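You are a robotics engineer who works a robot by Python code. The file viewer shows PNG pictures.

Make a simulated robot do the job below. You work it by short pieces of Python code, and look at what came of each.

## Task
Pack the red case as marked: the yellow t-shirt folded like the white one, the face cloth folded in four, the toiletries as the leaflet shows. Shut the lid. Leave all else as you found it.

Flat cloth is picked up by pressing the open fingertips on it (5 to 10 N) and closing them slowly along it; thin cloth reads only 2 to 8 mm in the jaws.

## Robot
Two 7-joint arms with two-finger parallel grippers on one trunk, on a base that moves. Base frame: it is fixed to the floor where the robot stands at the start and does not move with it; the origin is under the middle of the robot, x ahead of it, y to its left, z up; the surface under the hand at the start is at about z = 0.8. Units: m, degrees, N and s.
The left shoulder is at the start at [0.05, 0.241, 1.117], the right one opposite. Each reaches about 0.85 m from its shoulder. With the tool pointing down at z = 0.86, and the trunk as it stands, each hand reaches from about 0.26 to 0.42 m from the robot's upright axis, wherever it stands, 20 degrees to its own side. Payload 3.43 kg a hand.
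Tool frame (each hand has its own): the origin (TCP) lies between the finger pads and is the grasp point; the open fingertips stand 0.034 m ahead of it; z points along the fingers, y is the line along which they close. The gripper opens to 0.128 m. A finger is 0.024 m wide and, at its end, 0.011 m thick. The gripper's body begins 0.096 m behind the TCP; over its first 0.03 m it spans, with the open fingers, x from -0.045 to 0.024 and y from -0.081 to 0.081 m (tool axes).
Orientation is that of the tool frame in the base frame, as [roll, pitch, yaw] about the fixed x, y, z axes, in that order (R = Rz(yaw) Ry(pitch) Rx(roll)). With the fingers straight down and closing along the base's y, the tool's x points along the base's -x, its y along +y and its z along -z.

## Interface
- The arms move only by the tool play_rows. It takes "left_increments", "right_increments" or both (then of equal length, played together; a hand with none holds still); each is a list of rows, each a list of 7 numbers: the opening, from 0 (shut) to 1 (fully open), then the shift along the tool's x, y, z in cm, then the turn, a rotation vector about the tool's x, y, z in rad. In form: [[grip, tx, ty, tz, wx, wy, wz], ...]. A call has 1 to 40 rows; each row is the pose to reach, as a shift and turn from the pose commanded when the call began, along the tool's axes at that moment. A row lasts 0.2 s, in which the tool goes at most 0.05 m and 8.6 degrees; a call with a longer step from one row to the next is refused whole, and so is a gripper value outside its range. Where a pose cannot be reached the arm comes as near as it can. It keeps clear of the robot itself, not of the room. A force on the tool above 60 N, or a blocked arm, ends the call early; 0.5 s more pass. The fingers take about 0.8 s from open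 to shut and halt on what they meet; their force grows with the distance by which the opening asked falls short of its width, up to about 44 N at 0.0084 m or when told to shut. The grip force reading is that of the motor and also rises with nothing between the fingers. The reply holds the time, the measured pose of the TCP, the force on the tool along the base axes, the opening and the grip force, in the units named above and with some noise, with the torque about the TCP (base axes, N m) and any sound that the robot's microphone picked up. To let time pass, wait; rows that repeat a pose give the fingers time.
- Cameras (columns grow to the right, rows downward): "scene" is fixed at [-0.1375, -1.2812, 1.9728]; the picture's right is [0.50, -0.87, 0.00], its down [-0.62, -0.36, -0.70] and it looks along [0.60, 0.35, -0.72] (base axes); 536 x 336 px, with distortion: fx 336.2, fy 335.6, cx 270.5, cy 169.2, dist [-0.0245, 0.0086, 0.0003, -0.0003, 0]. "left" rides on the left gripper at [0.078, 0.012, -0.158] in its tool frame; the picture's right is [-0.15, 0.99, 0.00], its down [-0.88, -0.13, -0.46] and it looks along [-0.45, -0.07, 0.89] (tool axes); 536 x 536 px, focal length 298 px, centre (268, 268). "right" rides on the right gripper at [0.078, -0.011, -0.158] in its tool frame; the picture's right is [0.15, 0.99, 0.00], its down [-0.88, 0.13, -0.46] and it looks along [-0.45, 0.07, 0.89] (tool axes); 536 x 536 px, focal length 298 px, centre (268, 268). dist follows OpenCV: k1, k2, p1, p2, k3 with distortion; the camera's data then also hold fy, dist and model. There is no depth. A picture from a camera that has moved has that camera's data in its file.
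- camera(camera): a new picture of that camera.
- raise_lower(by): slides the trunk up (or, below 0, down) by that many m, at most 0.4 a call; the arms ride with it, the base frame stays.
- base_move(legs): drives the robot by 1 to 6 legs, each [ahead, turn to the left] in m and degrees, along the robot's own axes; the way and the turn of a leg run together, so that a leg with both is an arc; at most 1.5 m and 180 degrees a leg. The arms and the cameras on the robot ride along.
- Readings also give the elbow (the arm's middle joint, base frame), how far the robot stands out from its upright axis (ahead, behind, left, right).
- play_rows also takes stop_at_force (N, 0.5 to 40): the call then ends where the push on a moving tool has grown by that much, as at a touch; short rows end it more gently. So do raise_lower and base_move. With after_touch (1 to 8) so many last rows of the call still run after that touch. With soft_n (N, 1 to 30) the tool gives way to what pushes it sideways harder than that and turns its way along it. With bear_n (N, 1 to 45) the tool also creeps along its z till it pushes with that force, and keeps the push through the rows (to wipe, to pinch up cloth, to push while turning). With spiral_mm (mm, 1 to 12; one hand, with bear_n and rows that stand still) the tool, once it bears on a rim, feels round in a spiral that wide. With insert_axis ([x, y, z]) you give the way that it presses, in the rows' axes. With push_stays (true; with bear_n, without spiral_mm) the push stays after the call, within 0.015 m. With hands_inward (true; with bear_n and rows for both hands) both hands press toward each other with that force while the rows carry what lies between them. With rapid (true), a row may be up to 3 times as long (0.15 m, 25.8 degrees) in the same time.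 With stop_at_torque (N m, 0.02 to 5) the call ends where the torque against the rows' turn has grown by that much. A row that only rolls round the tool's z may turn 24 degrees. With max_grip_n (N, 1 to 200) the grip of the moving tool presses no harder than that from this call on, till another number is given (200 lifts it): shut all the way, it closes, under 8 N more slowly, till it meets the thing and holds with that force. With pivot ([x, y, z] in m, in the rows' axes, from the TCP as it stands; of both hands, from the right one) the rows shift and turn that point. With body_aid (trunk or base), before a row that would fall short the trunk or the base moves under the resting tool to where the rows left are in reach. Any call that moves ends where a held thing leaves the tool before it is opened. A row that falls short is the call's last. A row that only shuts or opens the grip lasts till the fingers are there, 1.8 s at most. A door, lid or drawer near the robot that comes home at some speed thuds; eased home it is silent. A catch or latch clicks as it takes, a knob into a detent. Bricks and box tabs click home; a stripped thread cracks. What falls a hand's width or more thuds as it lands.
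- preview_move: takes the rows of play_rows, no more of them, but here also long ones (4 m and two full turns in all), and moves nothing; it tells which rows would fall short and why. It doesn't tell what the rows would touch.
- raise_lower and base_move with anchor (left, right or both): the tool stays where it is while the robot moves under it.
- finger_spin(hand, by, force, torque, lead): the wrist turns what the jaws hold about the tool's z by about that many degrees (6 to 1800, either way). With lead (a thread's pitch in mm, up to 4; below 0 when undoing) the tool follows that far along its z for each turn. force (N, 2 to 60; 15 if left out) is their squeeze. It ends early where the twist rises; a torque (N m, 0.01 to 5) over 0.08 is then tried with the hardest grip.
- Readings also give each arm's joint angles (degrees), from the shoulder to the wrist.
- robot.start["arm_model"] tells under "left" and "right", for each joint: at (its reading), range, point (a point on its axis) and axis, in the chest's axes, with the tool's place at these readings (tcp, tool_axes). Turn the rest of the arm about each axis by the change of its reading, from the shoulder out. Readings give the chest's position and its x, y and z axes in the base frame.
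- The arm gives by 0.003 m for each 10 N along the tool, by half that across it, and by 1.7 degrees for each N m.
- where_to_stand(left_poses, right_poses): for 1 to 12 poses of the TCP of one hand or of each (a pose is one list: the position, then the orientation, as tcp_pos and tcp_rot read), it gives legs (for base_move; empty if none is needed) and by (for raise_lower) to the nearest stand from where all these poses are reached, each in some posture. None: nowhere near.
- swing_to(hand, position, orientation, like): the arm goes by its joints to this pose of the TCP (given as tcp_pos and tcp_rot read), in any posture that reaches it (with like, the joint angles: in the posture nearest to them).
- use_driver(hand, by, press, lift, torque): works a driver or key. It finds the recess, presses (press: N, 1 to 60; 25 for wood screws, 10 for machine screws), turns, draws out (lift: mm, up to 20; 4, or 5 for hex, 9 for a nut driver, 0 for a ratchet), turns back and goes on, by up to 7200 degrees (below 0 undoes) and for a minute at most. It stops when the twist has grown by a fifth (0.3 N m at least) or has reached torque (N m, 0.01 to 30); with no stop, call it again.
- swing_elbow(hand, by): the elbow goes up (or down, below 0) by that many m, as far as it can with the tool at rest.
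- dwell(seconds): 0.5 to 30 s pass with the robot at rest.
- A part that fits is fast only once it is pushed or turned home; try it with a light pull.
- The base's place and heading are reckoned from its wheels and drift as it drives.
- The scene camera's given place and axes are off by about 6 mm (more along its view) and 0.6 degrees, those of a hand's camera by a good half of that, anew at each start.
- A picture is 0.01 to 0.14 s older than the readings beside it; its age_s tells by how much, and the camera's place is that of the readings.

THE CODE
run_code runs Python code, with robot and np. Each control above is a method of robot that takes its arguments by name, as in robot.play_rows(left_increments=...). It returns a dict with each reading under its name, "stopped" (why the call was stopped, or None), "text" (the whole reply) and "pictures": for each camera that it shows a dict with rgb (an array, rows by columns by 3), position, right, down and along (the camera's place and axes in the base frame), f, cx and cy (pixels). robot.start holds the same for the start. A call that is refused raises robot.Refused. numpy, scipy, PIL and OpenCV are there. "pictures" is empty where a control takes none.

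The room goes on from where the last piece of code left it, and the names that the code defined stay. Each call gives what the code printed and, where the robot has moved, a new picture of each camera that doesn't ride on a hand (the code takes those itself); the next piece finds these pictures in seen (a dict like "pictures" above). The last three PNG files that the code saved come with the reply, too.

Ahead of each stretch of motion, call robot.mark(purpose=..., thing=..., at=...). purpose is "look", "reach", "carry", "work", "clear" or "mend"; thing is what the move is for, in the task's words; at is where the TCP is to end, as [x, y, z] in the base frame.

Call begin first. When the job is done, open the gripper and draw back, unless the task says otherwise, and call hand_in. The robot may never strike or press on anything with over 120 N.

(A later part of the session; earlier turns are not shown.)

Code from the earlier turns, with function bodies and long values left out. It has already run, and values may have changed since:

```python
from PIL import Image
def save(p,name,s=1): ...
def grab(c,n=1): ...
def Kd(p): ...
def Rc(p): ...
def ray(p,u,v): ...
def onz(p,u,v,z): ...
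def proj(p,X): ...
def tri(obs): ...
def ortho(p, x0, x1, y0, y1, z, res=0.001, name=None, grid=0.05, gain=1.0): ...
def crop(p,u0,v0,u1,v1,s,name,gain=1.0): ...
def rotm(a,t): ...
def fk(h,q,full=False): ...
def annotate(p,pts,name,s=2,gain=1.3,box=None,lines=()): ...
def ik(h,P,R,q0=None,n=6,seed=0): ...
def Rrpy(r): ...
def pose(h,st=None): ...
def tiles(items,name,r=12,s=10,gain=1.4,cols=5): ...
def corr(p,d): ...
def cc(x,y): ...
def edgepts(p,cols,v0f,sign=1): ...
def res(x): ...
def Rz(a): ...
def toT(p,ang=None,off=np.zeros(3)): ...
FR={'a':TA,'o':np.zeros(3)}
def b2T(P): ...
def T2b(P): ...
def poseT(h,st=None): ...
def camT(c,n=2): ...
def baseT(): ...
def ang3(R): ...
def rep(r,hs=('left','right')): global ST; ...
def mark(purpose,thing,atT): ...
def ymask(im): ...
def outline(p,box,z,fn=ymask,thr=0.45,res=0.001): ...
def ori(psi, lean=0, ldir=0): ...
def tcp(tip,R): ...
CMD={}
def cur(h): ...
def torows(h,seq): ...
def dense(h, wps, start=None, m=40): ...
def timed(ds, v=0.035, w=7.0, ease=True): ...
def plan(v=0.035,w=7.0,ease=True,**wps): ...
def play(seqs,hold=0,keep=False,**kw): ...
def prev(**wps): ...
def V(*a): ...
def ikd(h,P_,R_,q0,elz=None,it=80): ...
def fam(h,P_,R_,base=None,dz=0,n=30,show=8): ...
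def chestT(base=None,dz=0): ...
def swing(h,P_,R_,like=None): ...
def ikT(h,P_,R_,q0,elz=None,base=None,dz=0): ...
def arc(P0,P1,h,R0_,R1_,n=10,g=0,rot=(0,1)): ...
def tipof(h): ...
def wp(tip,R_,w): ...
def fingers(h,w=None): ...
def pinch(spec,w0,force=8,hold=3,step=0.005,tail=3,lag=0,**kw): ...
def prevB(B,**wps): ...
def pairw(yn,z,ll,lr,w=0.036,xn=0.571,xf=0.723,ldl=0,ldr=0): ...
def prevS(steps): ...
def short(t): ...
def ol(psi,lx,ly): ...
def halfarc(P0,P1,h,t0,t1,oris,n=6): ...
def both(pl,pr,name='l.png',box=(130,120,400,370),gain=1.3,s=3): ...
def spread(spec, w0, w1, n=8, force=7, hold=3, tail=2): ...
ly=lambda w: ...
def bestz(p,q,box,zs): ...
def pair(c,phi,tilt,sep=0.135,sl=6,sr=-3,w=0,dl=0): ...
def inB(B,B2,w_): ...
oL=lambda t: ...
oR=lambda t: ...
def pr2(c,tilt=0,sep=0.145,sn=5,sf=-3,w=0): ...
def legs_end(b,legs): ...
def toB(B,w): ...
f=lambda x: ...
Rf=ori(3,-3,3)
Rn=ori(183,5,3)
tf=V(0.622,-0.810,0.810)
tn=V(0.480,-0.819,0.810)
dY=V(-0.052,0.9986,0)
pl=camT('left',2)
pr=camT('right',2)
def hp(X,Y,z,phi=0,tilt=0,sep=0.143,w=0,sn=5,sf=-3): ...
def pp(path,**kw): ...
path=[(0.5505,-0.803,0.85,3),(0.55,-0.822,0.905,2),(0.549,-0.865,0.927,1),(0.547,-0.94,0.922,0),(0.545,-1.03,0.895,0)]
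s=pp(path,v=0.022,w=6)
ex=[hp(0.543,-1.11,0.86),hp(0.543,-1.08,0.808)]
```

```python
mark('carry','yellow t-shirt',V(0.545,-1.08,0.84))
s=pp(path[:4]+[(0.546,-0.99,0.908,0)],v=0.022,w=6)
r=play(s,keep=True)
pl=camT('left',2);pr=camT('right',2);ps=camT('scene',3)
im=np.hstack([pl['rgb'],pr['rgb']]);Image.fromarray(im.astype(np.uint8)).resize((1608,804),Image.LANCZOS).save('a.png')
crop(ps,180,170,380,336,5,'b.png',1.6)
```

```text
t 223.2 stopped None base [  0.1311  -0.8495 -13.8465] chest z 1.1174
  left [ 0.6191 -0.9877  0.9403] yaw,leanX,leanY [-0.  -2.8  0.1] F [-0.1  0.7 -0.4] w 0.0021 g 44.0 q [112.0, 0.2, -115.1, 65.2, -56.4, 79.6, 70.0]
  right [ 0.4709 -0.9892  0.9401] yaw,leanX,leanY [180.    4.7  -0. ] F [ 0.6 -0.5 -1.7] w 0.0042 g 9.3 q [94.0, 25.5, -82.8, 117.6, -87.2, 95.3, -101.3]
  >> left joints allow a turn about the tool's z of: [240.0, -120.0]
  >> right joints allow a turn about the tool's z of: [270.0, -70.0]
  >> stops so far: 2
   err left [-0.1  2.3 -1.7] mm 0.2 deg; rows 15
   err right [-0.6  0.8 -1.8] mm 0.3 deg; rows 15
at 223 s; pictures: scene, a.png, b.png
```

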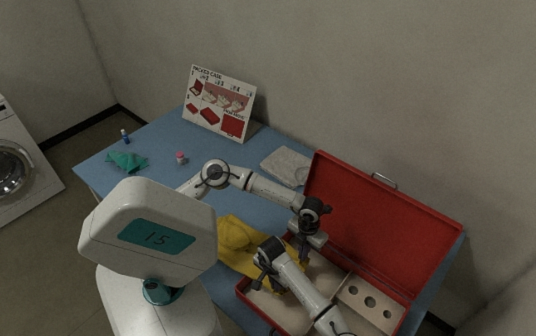

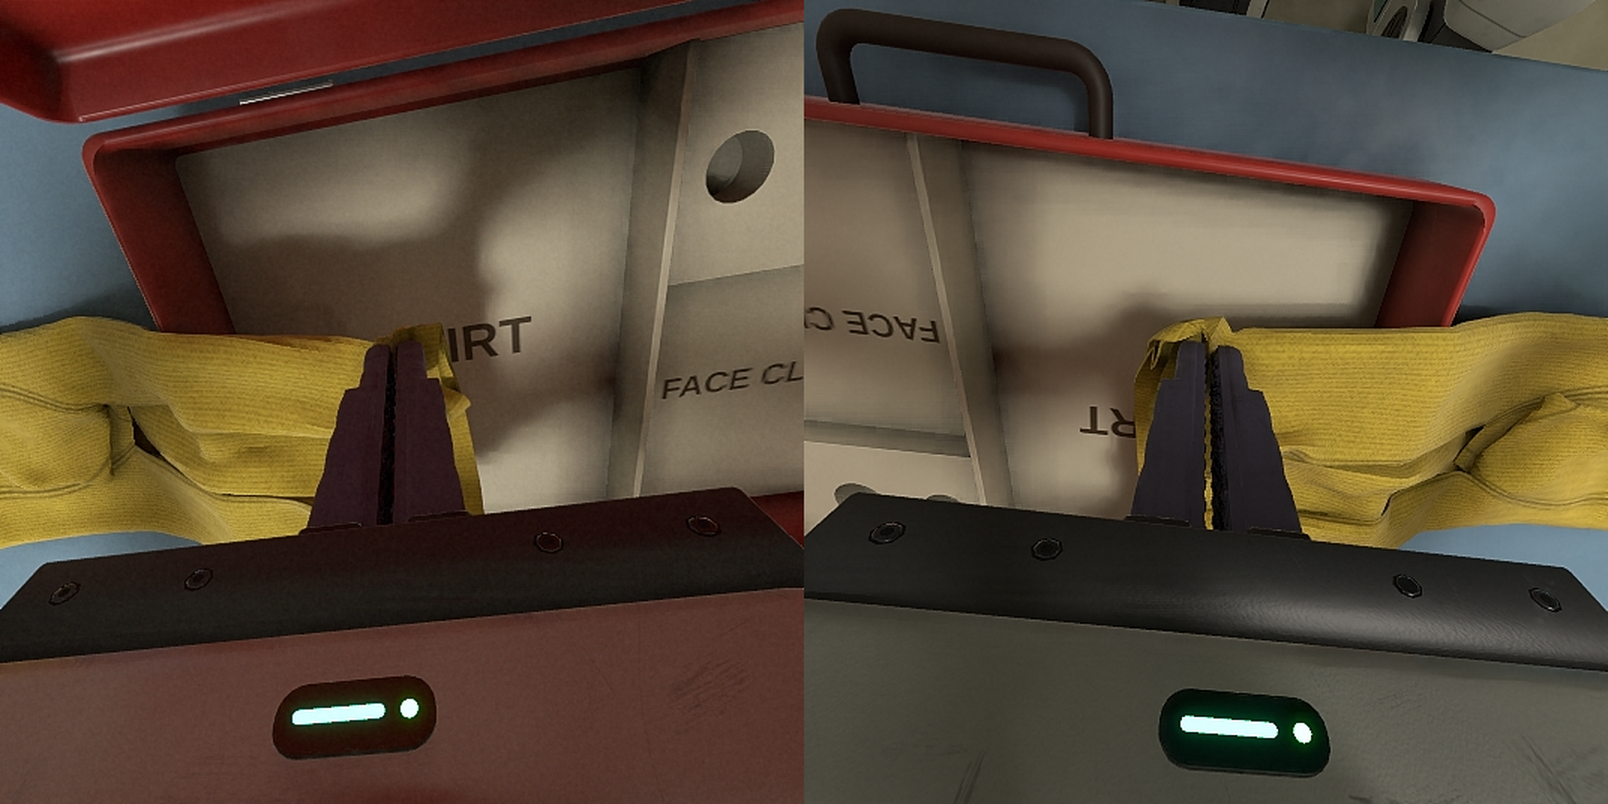

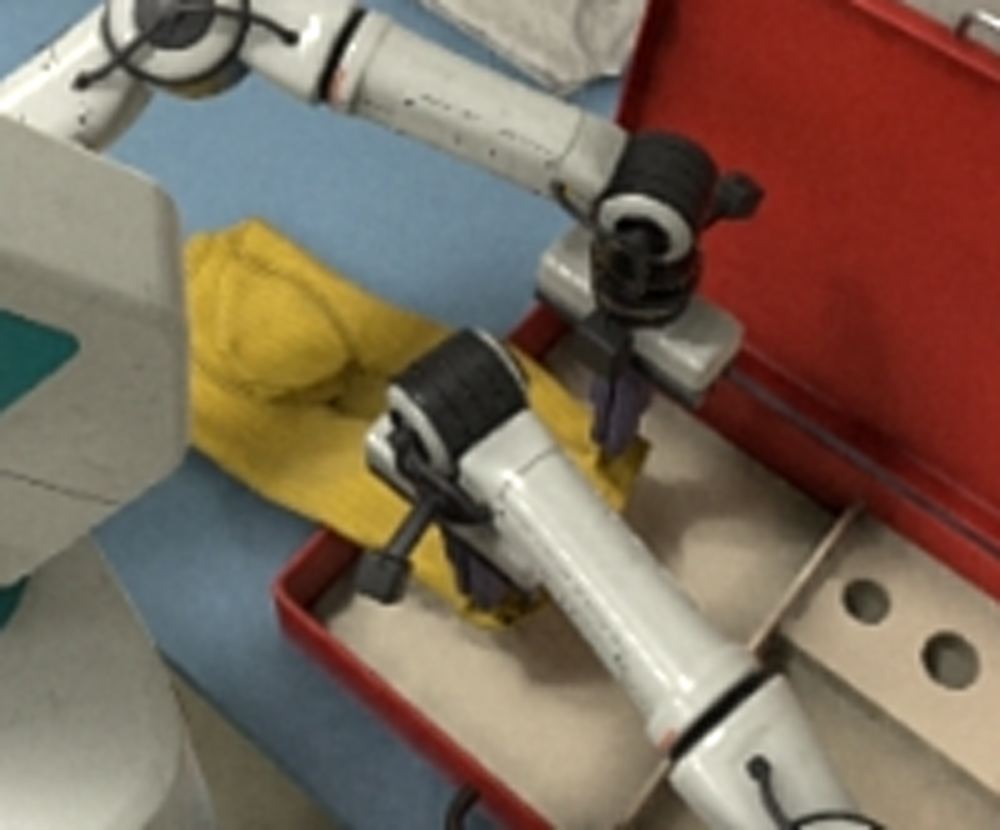

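```python
ortho(pl,0.38,0.76,-1.36,-0.84,0.805,0.0005,'a.png',gain=1.2);ortho(pr,0.38,0.76,-1.36,-0.84,0.805,0.0005,'b.png',gain=1.2)
for h in (-22,-25,-28):
    B=(0.131,-0.8495,h)
    print(h,short(prevS([(B,*hp(*p)) for p in [(0.546,-0.99,0.908),(0.545,-1.05,0.88),(0.543,-1.11,0.86),(0.543,-1.085,0.808),(0.543,-1.115,0.808)]])))
```

```text
-22 every row is in reach
-25 every row is in reach
-28 every row is in reach
at 224 s; pictures: scene, a.png, b.png
```

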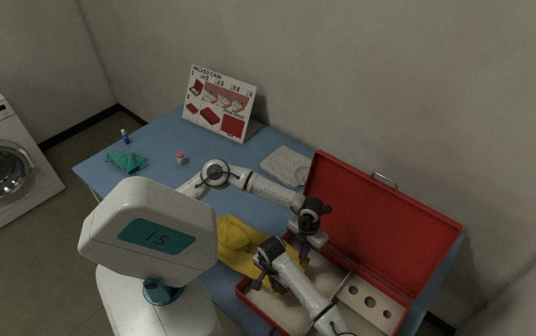

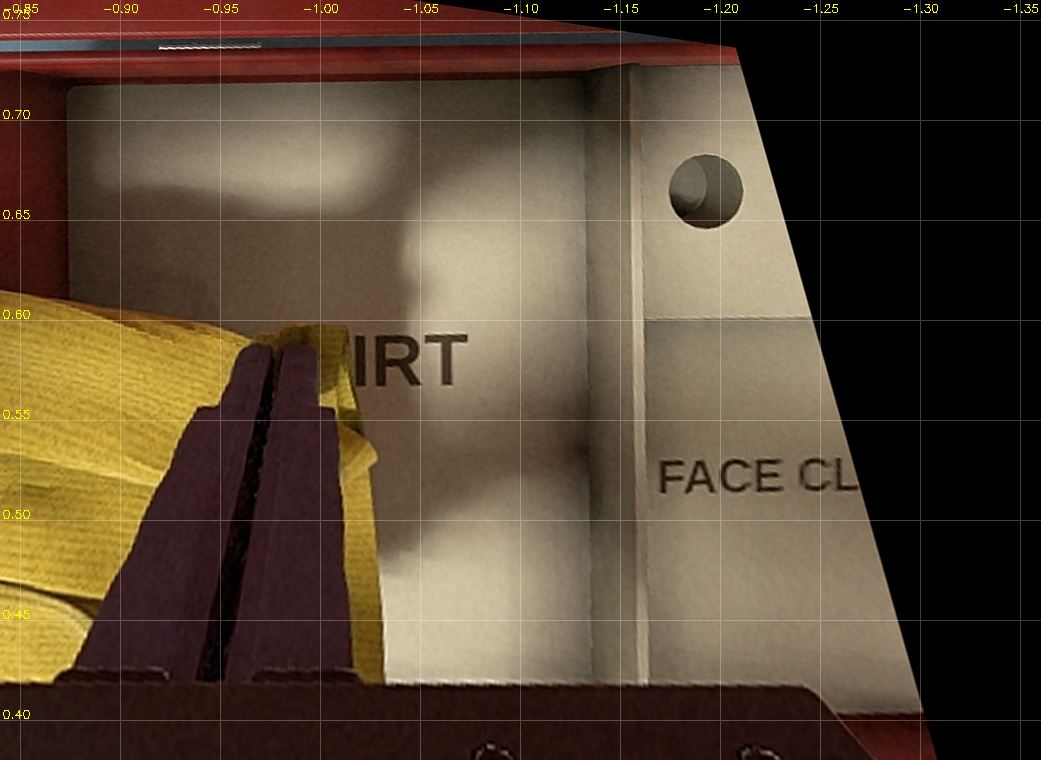

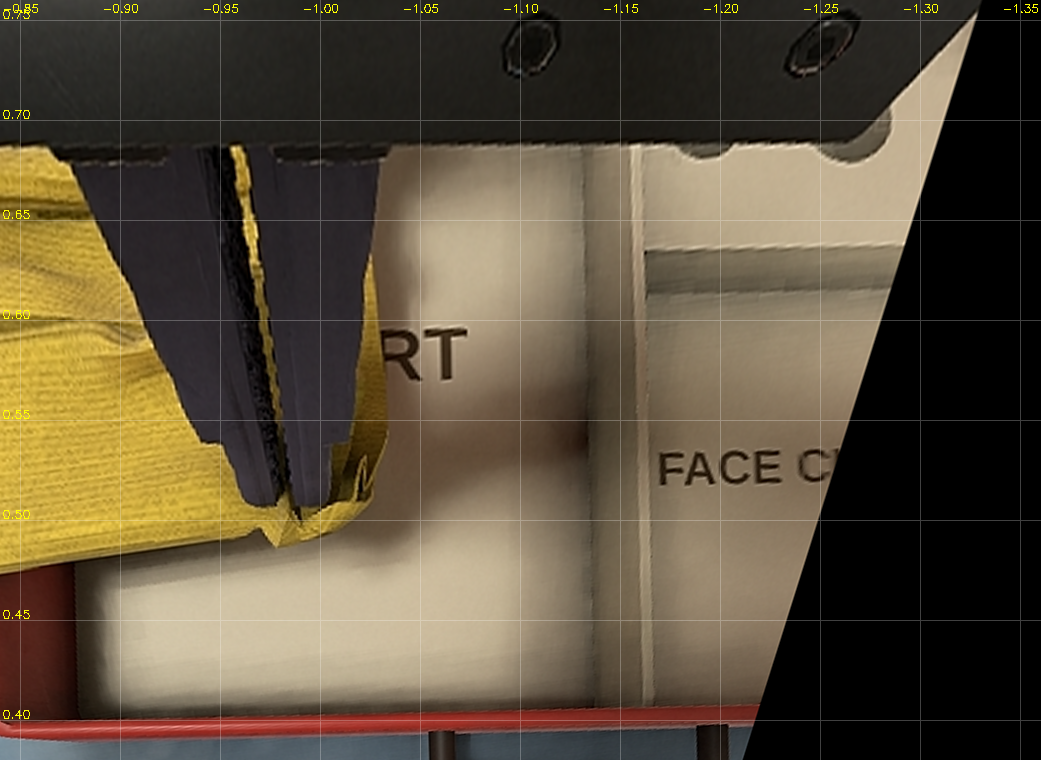

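```python
r=robot.base_move(legs=[[0,-9.5]],anchor='both');CMD.clear();rep(r,['left','right'])
s=pp([(0.545,-1.05,0.888),(0.544,-1.105,0.868),(0.544,-1.106,0.848),(0.544,-1.080,0.815)],v=0.018,w=6)
print(len(s['left']),prev(**s)[:200])
r=play(s,keep=True)
pl=camT('left',2);pr=camT('right',2);ps=camT('scene',3)
im=np.hstack([pl['rgb'],pr['rgb']]);Image.fromarray(im.astype(np.uint8)).resize((1608,804),Image.LANCZOS).save('a.png')
crop(ps,180,170,380,336,5,'b.png',1.6)
```

```text
t 225.7 stopped None base [  0.1331  -0.8534 -23.4465] chest z 1.1174
  left [ 0.6191 -0.9881  0.9403] yaw,leanX,leanY [-0.1 -3.   0.2] F [-0.6 -1.4 -1.9] w 0.0021 g 44.0 q [115.5, 14.2, -118.1, 78.8, -57.8, 76.7, 77.1]
  right [ 0.4709 -0.9893  0.94  ] yaw,leanX,leanY [179.8   5.   -0. ] F [-0.6 -3.2 -0.8] w 0.0042 g 9.1 q [94.0, 14.5, -83.2, 109.2, -88.5, 94.5, -108.2]
  >> stops so far: 2
13 every row is in reach
t 228.8 stopped None base [  0.1331  -0.8534 -23.4465] chest z 1.1174
  left [ 0.6172 -1.0792  0.8491] yaw,leanX,leanY [-0.1 -2.8  0. ] F [-0.4 -1.4 -1.3] w 0.0021 g 44.7 q [100.7, -3.6, -119.1, 55.5, -60.5, 73.5, 74.5]
  right [ 0.469  -1.0799  0.8488] yaw,leanX,leanY [-1.798e+02  5.000e+00 -1.000e-01] F [-0.9 -2.9 -0.3] w 0.0042 g 9.1 q [83.7, 30.4, -89.5, 113.7, -100.4, 87.3, -120.0]
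  >> left joints allow a turn about the tool's z of: [250.0, -110.0]
  >> right joints allow a turn about the tool's z of: [300.0, -50.0]
  >> stops so far: 2
   err left [-0.1  0.8  0.1] mm 0.2 deg; rows 13
   err right [-0.6  0.1 -0.1] mm 0.2 deg; rows 13
at 229 s; pictures: scene, a.png, b.png
```

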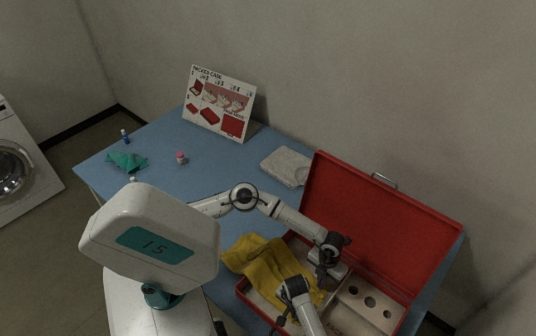

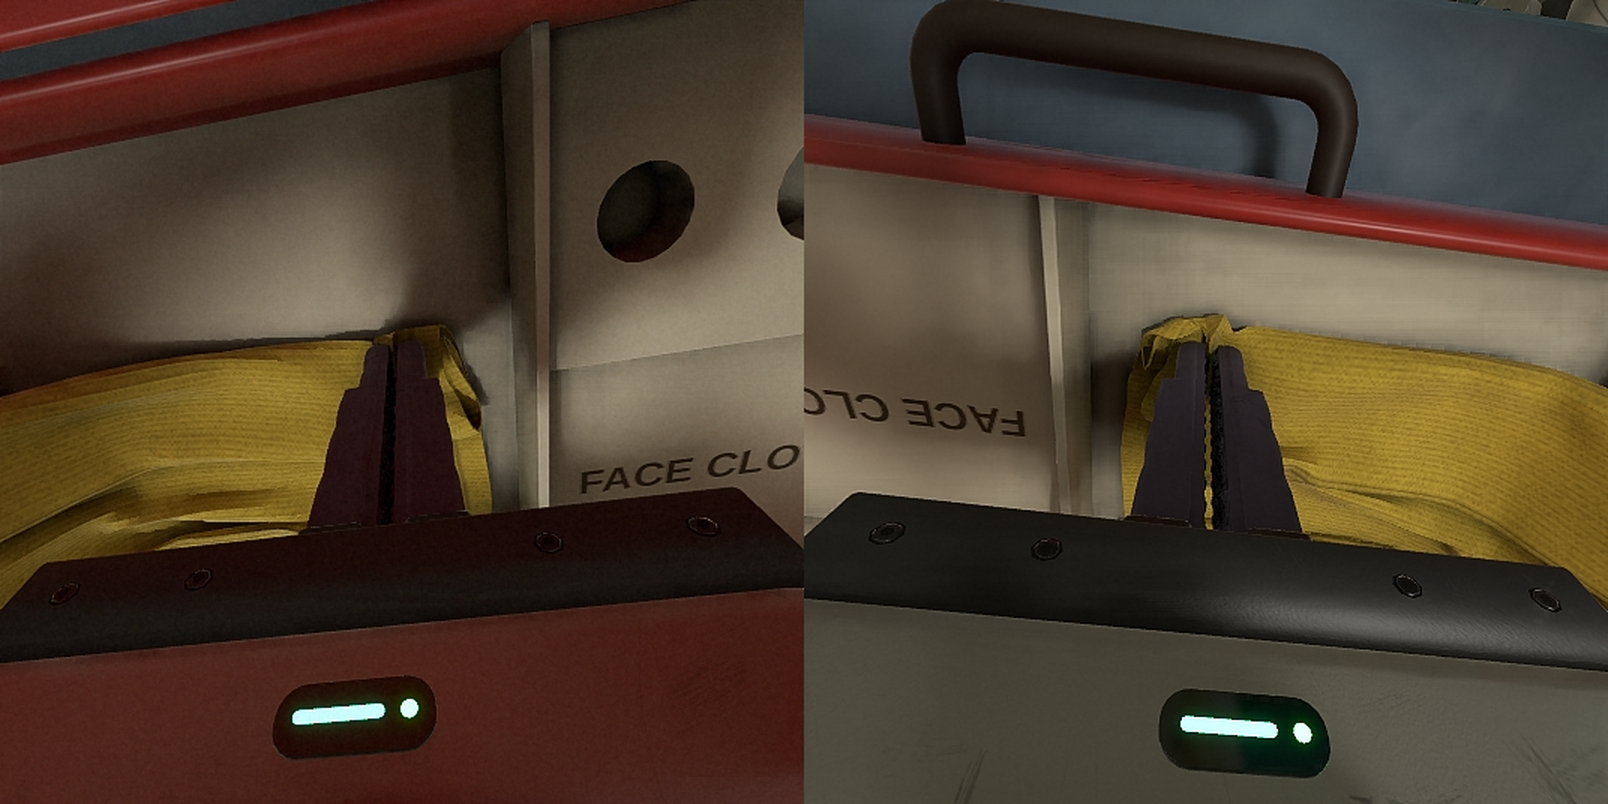

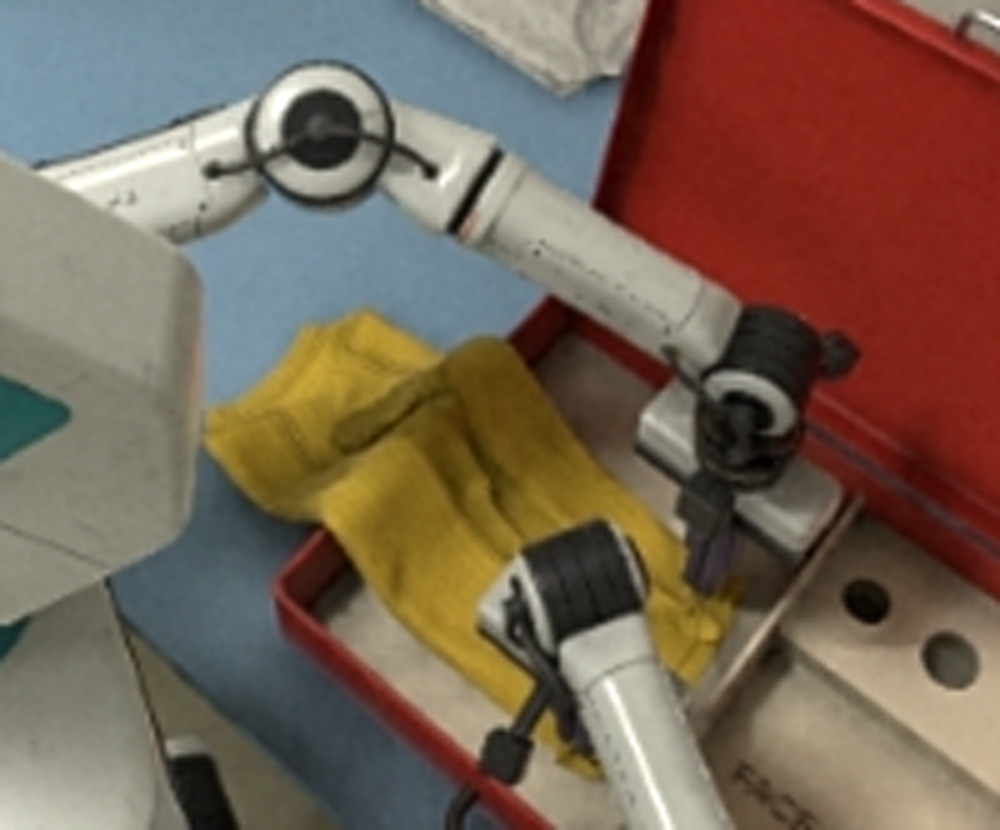

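```python
mark('clear','yellow t-shirt (hem)',V(0.545,-1.08,0.93))
Rf=ori(0,-3,0);Rn=ori(180,5,0)
tf=V(0.6155,-1.080,0.812);tn=V(0.4725,-1.080,0.812)
seqs={}
for h,t_,R_ in (('left',tf,Rf),('right',tn,Rn)):
    seqs[h]=[wp(t_,R_,0)]*2+[wp(t_+V(0,-1,0)*(w-0.004)/2,R_,w) for w in (0.013,0.018,0.023,0.028,0.033,0.033,0.033)]
r=play(seqs,bear_n=6)
for h,R0_ in (('left',Rf),('right',Rn)):
    P_,R_=poseT(h);CMD[h]=(P_+R_[:,2]*0.002,R0_);print(tipof(h))
s=pp([(0.544,-1.094,0.85,0,0,0.143,0.033),(0.546,-1.05,0.92,0,0,0.143,0.036),(0.55,-0.95,0.94,0,0,0.14,0.036)],v=0.035,w=6)
mark('reach','yellow t-shirt (shoulders)',V(0.55,-0.78,0.84))
r=play(s,keep=True)
pl=camT('left',2);pr=camT('right',2);ps=camT('scene',3)
ortho(pl,0.40,0.72,-1.16,-0.66,0.809,0.0005,'a.png',gain=1.2);ortho(pr,0.40,0.72,-1.16,-0.66,0.809,0.0005,'b.png',gain=1.2)
crop(ps,180,170,380,336,5,'c.png',1.6)
```

```text
t 230.7 stopped None base [  0.1331  -0.8534 -23.4465] chest z 1.1174
  left [ 0.6172 -1.0937  0.8444] yaw,leanX,leanY [-0.  -2.9  0. ] F [-1.3  1.3  5.5] w 0.0333 g 0.1 q [98.6, -7.0, -118.8, 49.4, -60.3, 74.8, 72.8]
  right [ 0.4696 -1.0932  0.8455] yaw,leanX,leanY [-1.799e+02  5.400e+00  1.000e-01] F [-0.6  0.9  4.6] w 0.0329 g 0.2 q [83.3, 32.7, -89.6, 113.8, -100.9, 86.3, -122.1]
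  >> left joints allow a turn about the tool's z of: [240.0, -110.0]
  >> right joints allow a turn about the tool's z of: [300.0, -50.0]
  >> stops so far: 2
   err left [-0.   0.8 -1.6] mm 0.1 deg; rows 9
   err right [ 0.1  1.3 -0.4] mm 0.4 deg; rows 9
[ 0.61551352 -1.09365881  0.81044354]
[ 0.4728065  -1.09317596  0.81165094]
t 232.9 stopped None base [  0.1331  -0.8534 -23.4465] chest z 1.1165
  left [ 0.6211 -0.9507  0.973 ] yaw,leanX,leanY [-0.  -2.8 -0.2] F [-1.  -0.6 -1.4] w 0.0364 g 0.0 q [119.6, 21.4, -116.4, 84.9, -58.1, 79.8, 76.9]
  right [ 0.4773 -0.9508  0.9726] yaw,leanX,leanY [-179.9    4.9   -0.4] F [-3.  -0.3 -1.2] w 0.036 g 0.0 q [97.3, 6.7, -80.2, 103.0, -85.2, 97.6, -106.3]
  >> left joints allow a turn about the tool's z of: [250.0, -110.0]
  >> right joints allow a turn about the tool's z of: [280.0, -60.0]
  >> stops so far: 2
   err left [-0.7 -0.7 -1. ] mm 0.3 deg; rows 9
   err right [ 0.3 -0.8 -1.3] mm 0.4 deg; rows 9
at 233 s; pictures: scene, a.png, b.png, c.png
```

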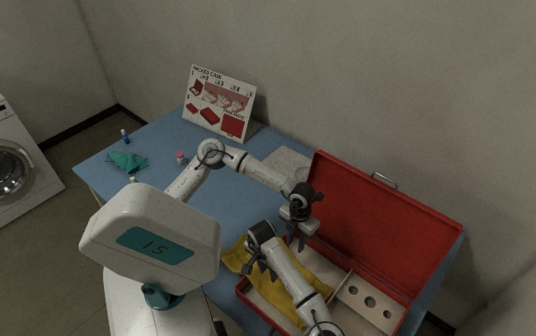

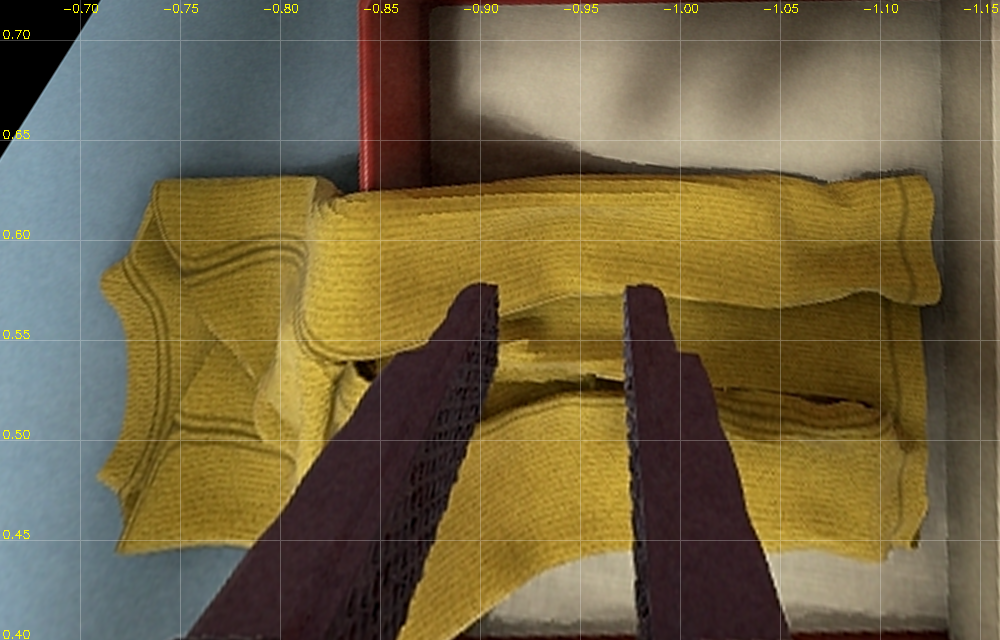

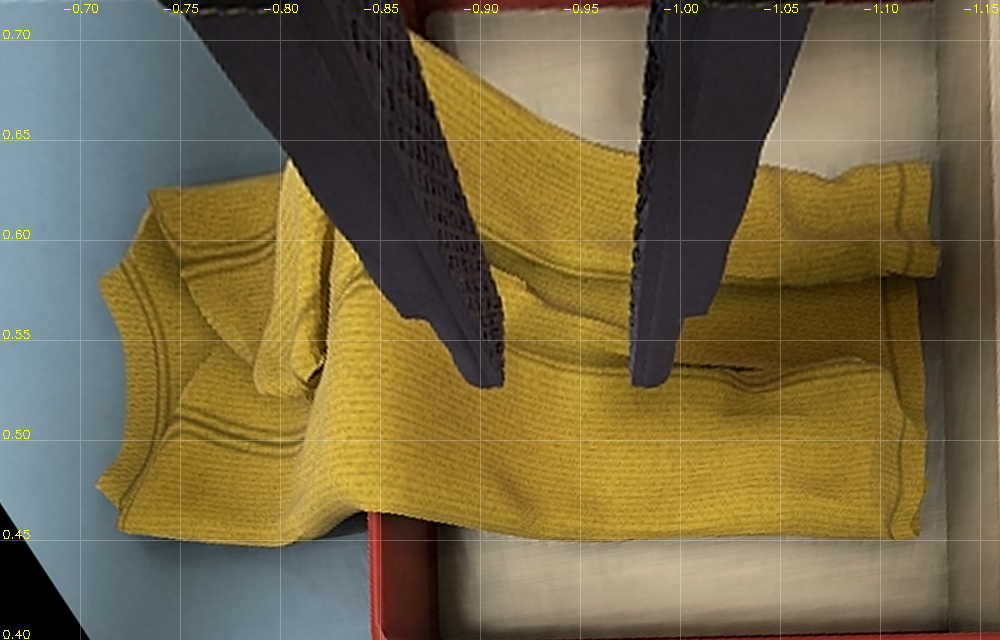

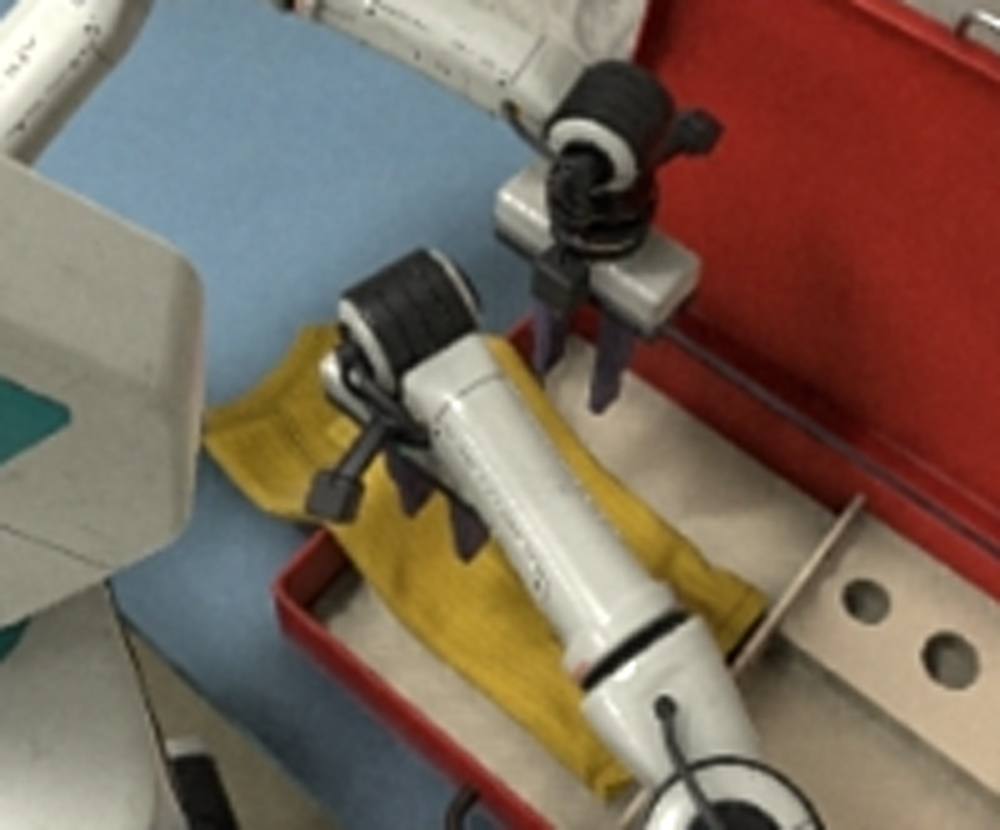

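```python
for h in (-10,-6,-2,2):
    B=(0.133,-0.853,h)
    print(h,short(prevS([(B,*hp(*p)) for p in [(0.54,-0.80,0.94),(0.5385,-0.73,0.87,0,-4,0.141,0.044),(0.5385,-0.726,0.803,0,-5,0.141,0.044),(0.5385,-0.76,0.90),(0.54,-0.86,1.0),(0.54,-0.92,0.98)]])))
print(ang3(hp(0.5,0,0.9,0,-5)[0][1]))
```

```text
-10 right hand would fall short: row 2, 3, 4 (row 2: the arm would meet the robot's body; short by 0.024 m and 1.0 degrees
-6 right hand would fall short: row 3 (row 3: the arm would meet the robot's body; short by 0.056 m and 1.0 degrees
-2 every row is in reach
2 every row is in reach
[-0.3 -3.  -5. ]
at 233 s; pictures: scene
```

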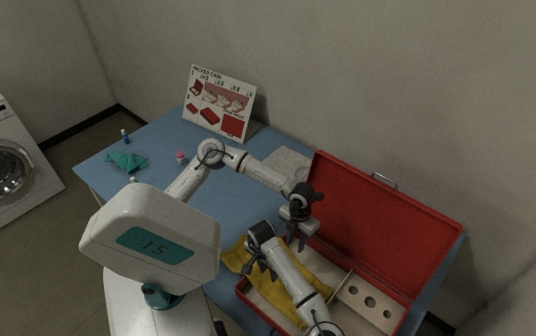

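```python
r=robot.base_move(legs=[[0,23.5]]);CMD.clear();rep(r,['left','right'])
s=pp([(0.5385,-0.731,0.868,0,-4,0.141,0.044)],v=0.03,w=7)
print(len(s['left']),prev(**s)[:200])
r=play(s,keep=True)
pl=camT('left',3);pr=camT('right',3)
ortho(pl,0.41,0.68,-0.90,-0.64,0.804,0.0003,'a.png',grid=0.02,gain=1.2);ortho(pr,0.41,0.68,-0.90,-0.64,0.804,0.0003,'b.png',grid=0.02,gain=1.2)
```

```text
t 234.7 stopped None base [ 0.1308 -0.8497  0.3535] chest z 1.1165
  left [ 0.6203 -0.7498  0.9731] yaw,leanX,leanY [23.2 -2.6 -1.2] F [-0.6 -0.  -0.7] w 0.0364 g 0.0 q [119.5, 21.4, -116.4, 84.8, -58.1, 79.9, 76.9]
  right [ 0.4881 -0.8073  0.9727] yaw,leanX,leanY [-156.6    4.7    1.7] F [-1.6 -1.5 -1.5] w 0.036 g 0.0 q [97.3, 6.9, -80.1, 103.3, -85.3, 97.6, -106.3]
  >> stops so far: 2
6 every row is in reach
t 236.4 stopped None base [ 0.1308 -0.8497  0.3535] chest z 1.1165
  left [ 0.6108 -0.7284  0.9013] yaw,leanX,leanY [-0.1 -2.9 -3.9] F [ 2.  -0.6 -0.7] w 0.0444 g 0.0 q [111.6, 28.1, -116.6, 92.0, -66.1, 72.5, 55.3]
  right [ 0.4647 -0.7281  0.9012] yaw,leanX,leanY [-179.5    5.    -4.1] F [-0.3 -0.6 -0.6] w 0.043 g 0.0 q [93.6, -11.7, -89.5, 89.1, -90.6, 94.7, -79.6]
  >> left joints allow a turn about the tool's z of: [230.0, -130.0]
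  >> right joints allow a turn about the tool's z of: [250.0, -90.0]
  >> stops so far: 2
   err left [ 0.1  0.3 -0.6] mm 0.2 deg; rows 6
   err right [-0.4  0.6 -0.6] mm 0.1 deg; rows 6
at 236 s; pictures: scene, a.png, b.png
```

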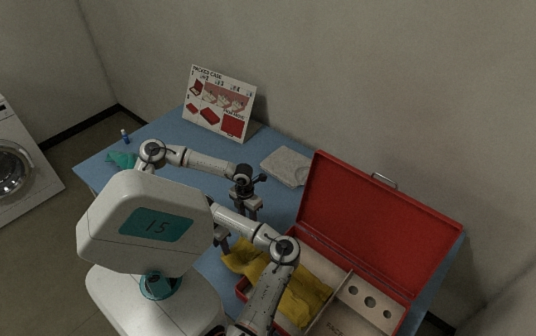

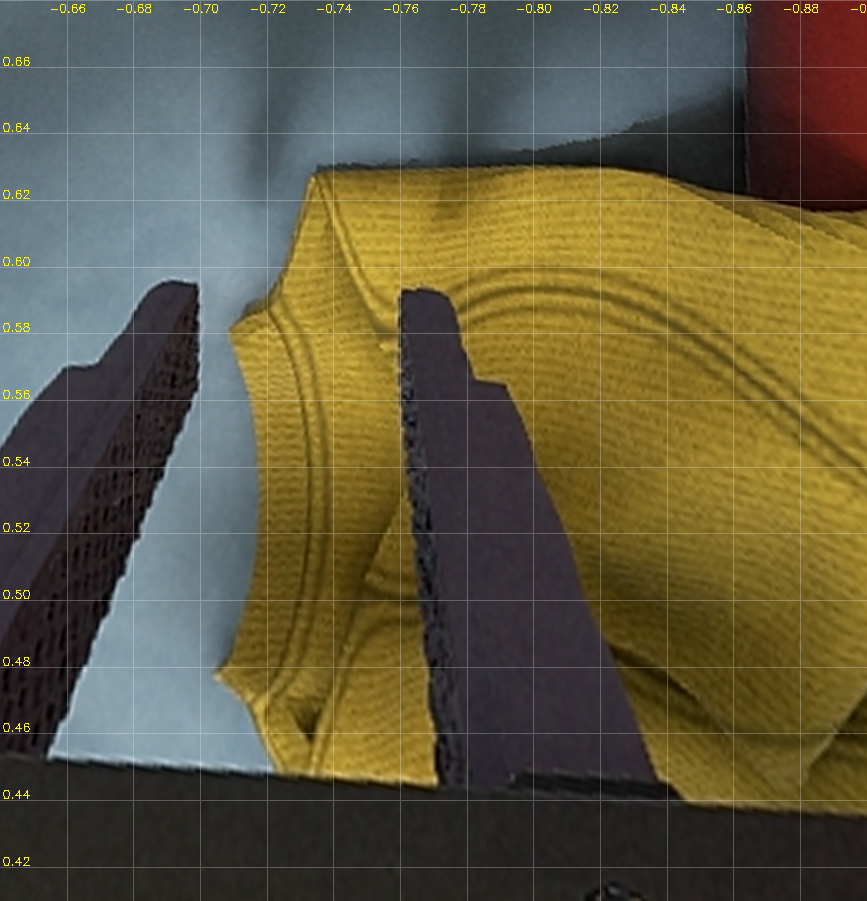

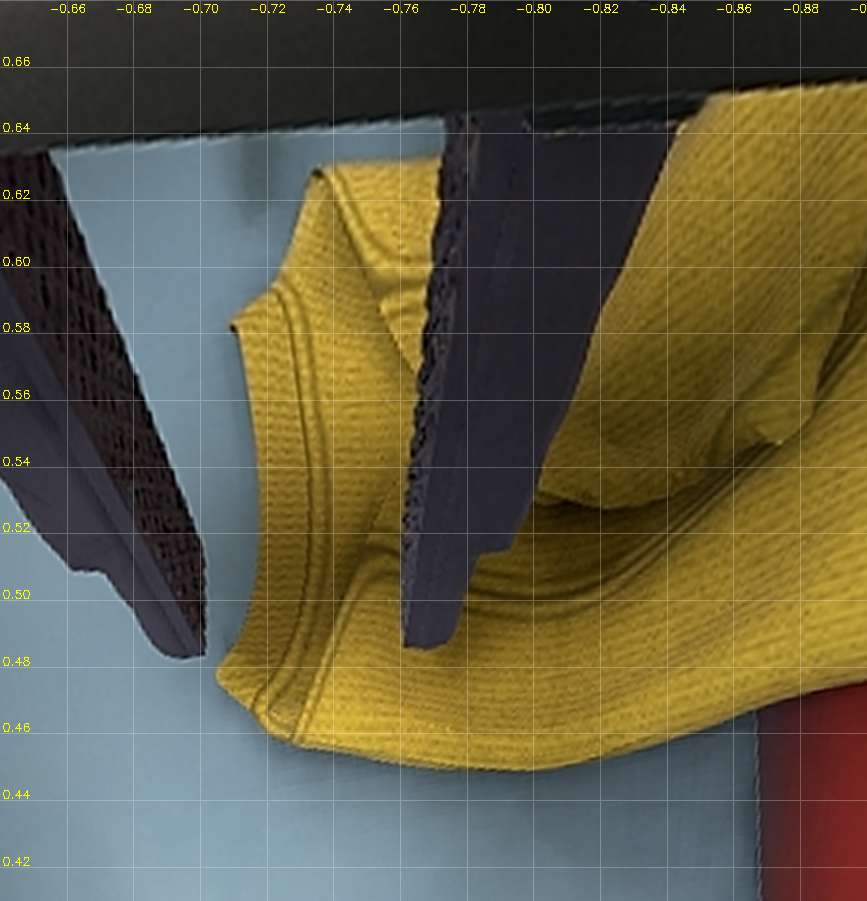

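```python
def oriS(h,w,dz=0.003):
    t=-np.degrees(np.arctan(dz/(max(w,0.013)+0.011)))
    return rotm(V(1,0,0),np.radians(t))@(ori(0,-3,0) if h=='left' else ori(180,5,0))
IN={'left':V(0.610,-0.761,0.807),'right':V(0.470,-0.7485,0.807)}
w0=0.046
W=lambda h,w,dz=0,g=None: wp(IN[h]+V(0,max(w,0.006)/2,dz),oriS(h,w),w if g is None else g)
s=plan(left=[W('left',w0,0.025),W('left',w0)],right=[W('right',w0,0.025),W('right',w0)],v=0.022,w=6)
print(prev(**s)[:200])
r=play(s,keep=True)
ws=list(np.linspace(w0,0.013,8)[1:])+[0]*3
r=play({h:[W(h,w0)]*3+[W(h,w) for w in ws] for h in IN},bear_n=8)
for h in IN:
    P_,R_=poseT(h);CMD[h]=(P_+R_[:,2]*0.003,oriS(h,0));print(tipof(h))
pl=camT('left',2);pr=camT('right',2)
both(pl,pr,'a.png')
```

```text
every row is in reach
t 237.9 stopped None base [ 0.1308 -0.8497  0.3535] chest z 1.1165
  left [ 0.612  -0.7358  0.8404] yaw,leanX,leanY [-0. -3. -3.] F [-0.   1.1 -0.2] w 0.0444 g 0.0 q [105.3, 25.2, -119.2, 90.3, -70.7, 67.1, 57.0]
  right [ 0.4665 -0.7229  0.841 ] yaw,leanX,leanY [-179.6    5.    -3.4] F [-1.  -0.2 -0.4] w 0.0462 g 0.1 q [88.1, -12.4, -95.8, 87.9, -96.0, 88.8, -79.5]
  >> left joints allow a turn about the tool's z of: [230.0, -130.0]
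  >> right joints allow a turn about the tool's z of: [260.0, -90.0]
  >> stops so far: 2
   err left [ 0.2  0.4 -0.5] mm 0.1 deg; rows 5
   err right [-0.6  0.9  0.2] mm 0.4 deg; rows 5
t 241.3 stopped None base [ 0.1308 -0.8497  0.3535] chest z 1.1165
  left [ 0.6119 -0.7533  0.8374] yaw,leanX,leanY [-0.3 -2.5 -7.2] F [0.5 1.  7.4] w 0.0032 g 43.6 q [103.6, 25.7, -117.6, 90.6, -70.6, 64.1, 56.7]
  right [ 0.4672 -0.74    0.8375] yaw,leanX,leanY [-179.1    5.    -6.9] F [-0.6  0.4  9.1] w 0.0038 g 43.8 q [88.5, -12.0, -97.0, 88.0, -94.8, 91.0, -80.1]
  >> left joints allow a turn about the tool's z of: [230.0, -130.0]
  >> right joints allow a turn about the tool's z of: [260.0, -90.0]
  >> stops so far: 2
   err left [ 0.1  0.5 -3.3] mm 0.5 deg; rows 13
   err right [ 0.1  1.3 -3.1] mm 0.3 deg; rows 13
[ 0.61039013 -0.75753313  0.80370021]
[ 0.47012266 -0.74411637  0.80387676]
at 241 s; pictures: scene, a.png
```

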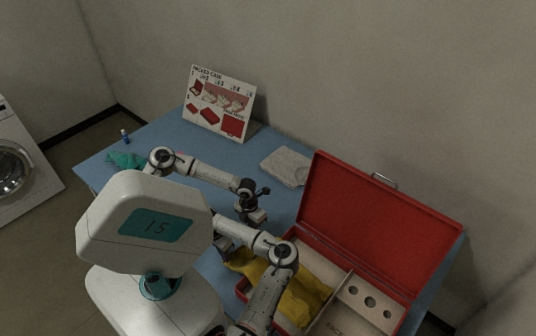

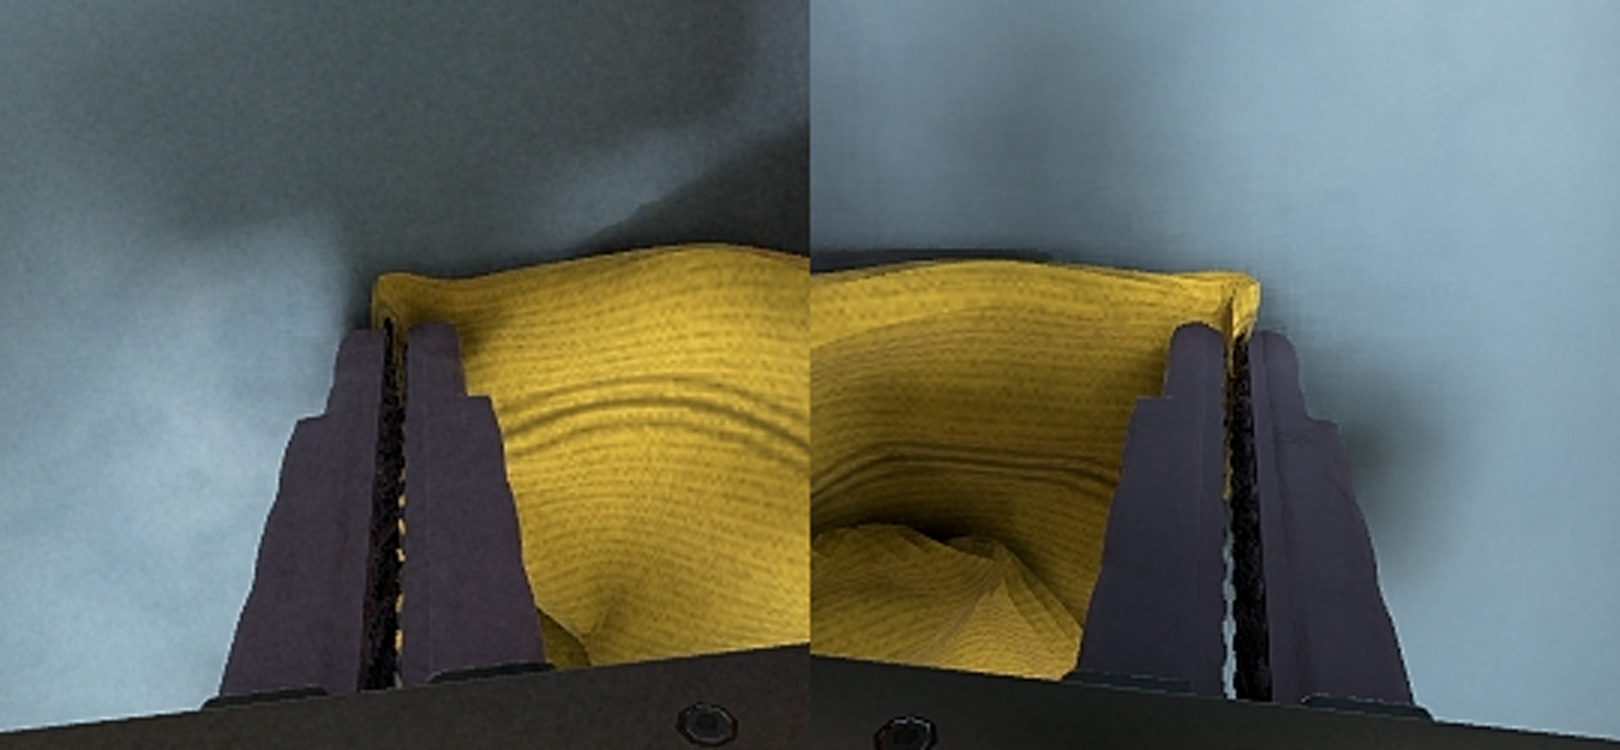

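```python
def hq(Y,z,tilt,sk,Xc=0.540,sep=0.140,w=0):
    Rx=rotm(V(1,0,0),np.radians(tilt))
    return wp(V(Xc+sep/2,Y+sk/2,z),Rx@ori(0,-3,0),w),wp(V(Xc-sep/2,Y-sk/2,z),Rx@ori(180,5,0),w)
def pq(path,**kw):
    L=[hq(*p) for p in path]; return plan(left=[l for l,_ in L],right=[r_ for _,r_ in L],**kw)
mark('work','yellow t-shirt (fold in half)',V(0.542,-1.073,0.86))
s=pq([(-0.762,0.845,-6,-0.012),(-0.80,0.91,-4,-0.008),(-0.855,0.965,-2,-0.003,0.541,0.142),(-0.905,0.975,0,0.002,0.542,0.143)],v=0.02,w=6)
print(len(s['left']),prev(**s)[:300])
for h in (-24,-28):
    B=(0.131,-0.85,h)
    print(h,short(prevS([(B,*hq(*p)) for p in [(-0.905,0.975,0,0.002,0.542,0.143),(-1.01,0.885,6,0.008,0.542,0.143),(-1.073,0.822,10,0.012,0.542,0.143),(-1.095,0.87,10,0.012,0.542,0.143)]])))
r=play(s,keep=True)
pl=camT('left',2);pr=camT('right',2);ps=camT('scene',3)
im=np.hstack([pl['rgb'],pr['rgb']]);Image.fromarray(im.astype(np.uint8)).resize((1608,804),Image.LANCZOS).save('a.png')
crop(ps,180,170,380,336,5,'b.png',1.6)
```

```text
15 every row is in reach
-24 every row is in reach
-28 every row is in reach
t 245.0 stopped None base [ 0.1308 -0.8497  0.3535] chest z 1.1158
  left [ 0.6145 -0.9039  1.0069] yaw,leanX,leanY [-0.1 -2.8 -0.1] F [ 0.1  0.3 -1.9] w 0.0032 g 43.6 q [115.1, -4.0, -105.7, 60.5, -57.3, 89.6, 60.3]
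  right [ 0.4675 -0.9069  1.0084] yaw,leanX,leanY [-179.8    4.8   -0.3] F [ 1.8  1.1 -1.2] w 0.0035 g 44.3 q [103.7, 24.1, -78.0, 118.0, -75.3, 100.1, -84.1]
  >> left joints allow a turn about the tool's z of: [230.0, -120.0]
  >> right joints allow a turn about the tool's z of: [310.0, -90.0]
  >> stops so far: 2
   err left [-0.8  0.1 -2.1] mm 0.3 deg; rows 15
   err right [-0.1 -0.9 -0.5] mm 0.4 deg; rows 15
at 245 s; pictures: scene, a.png, b.png
```

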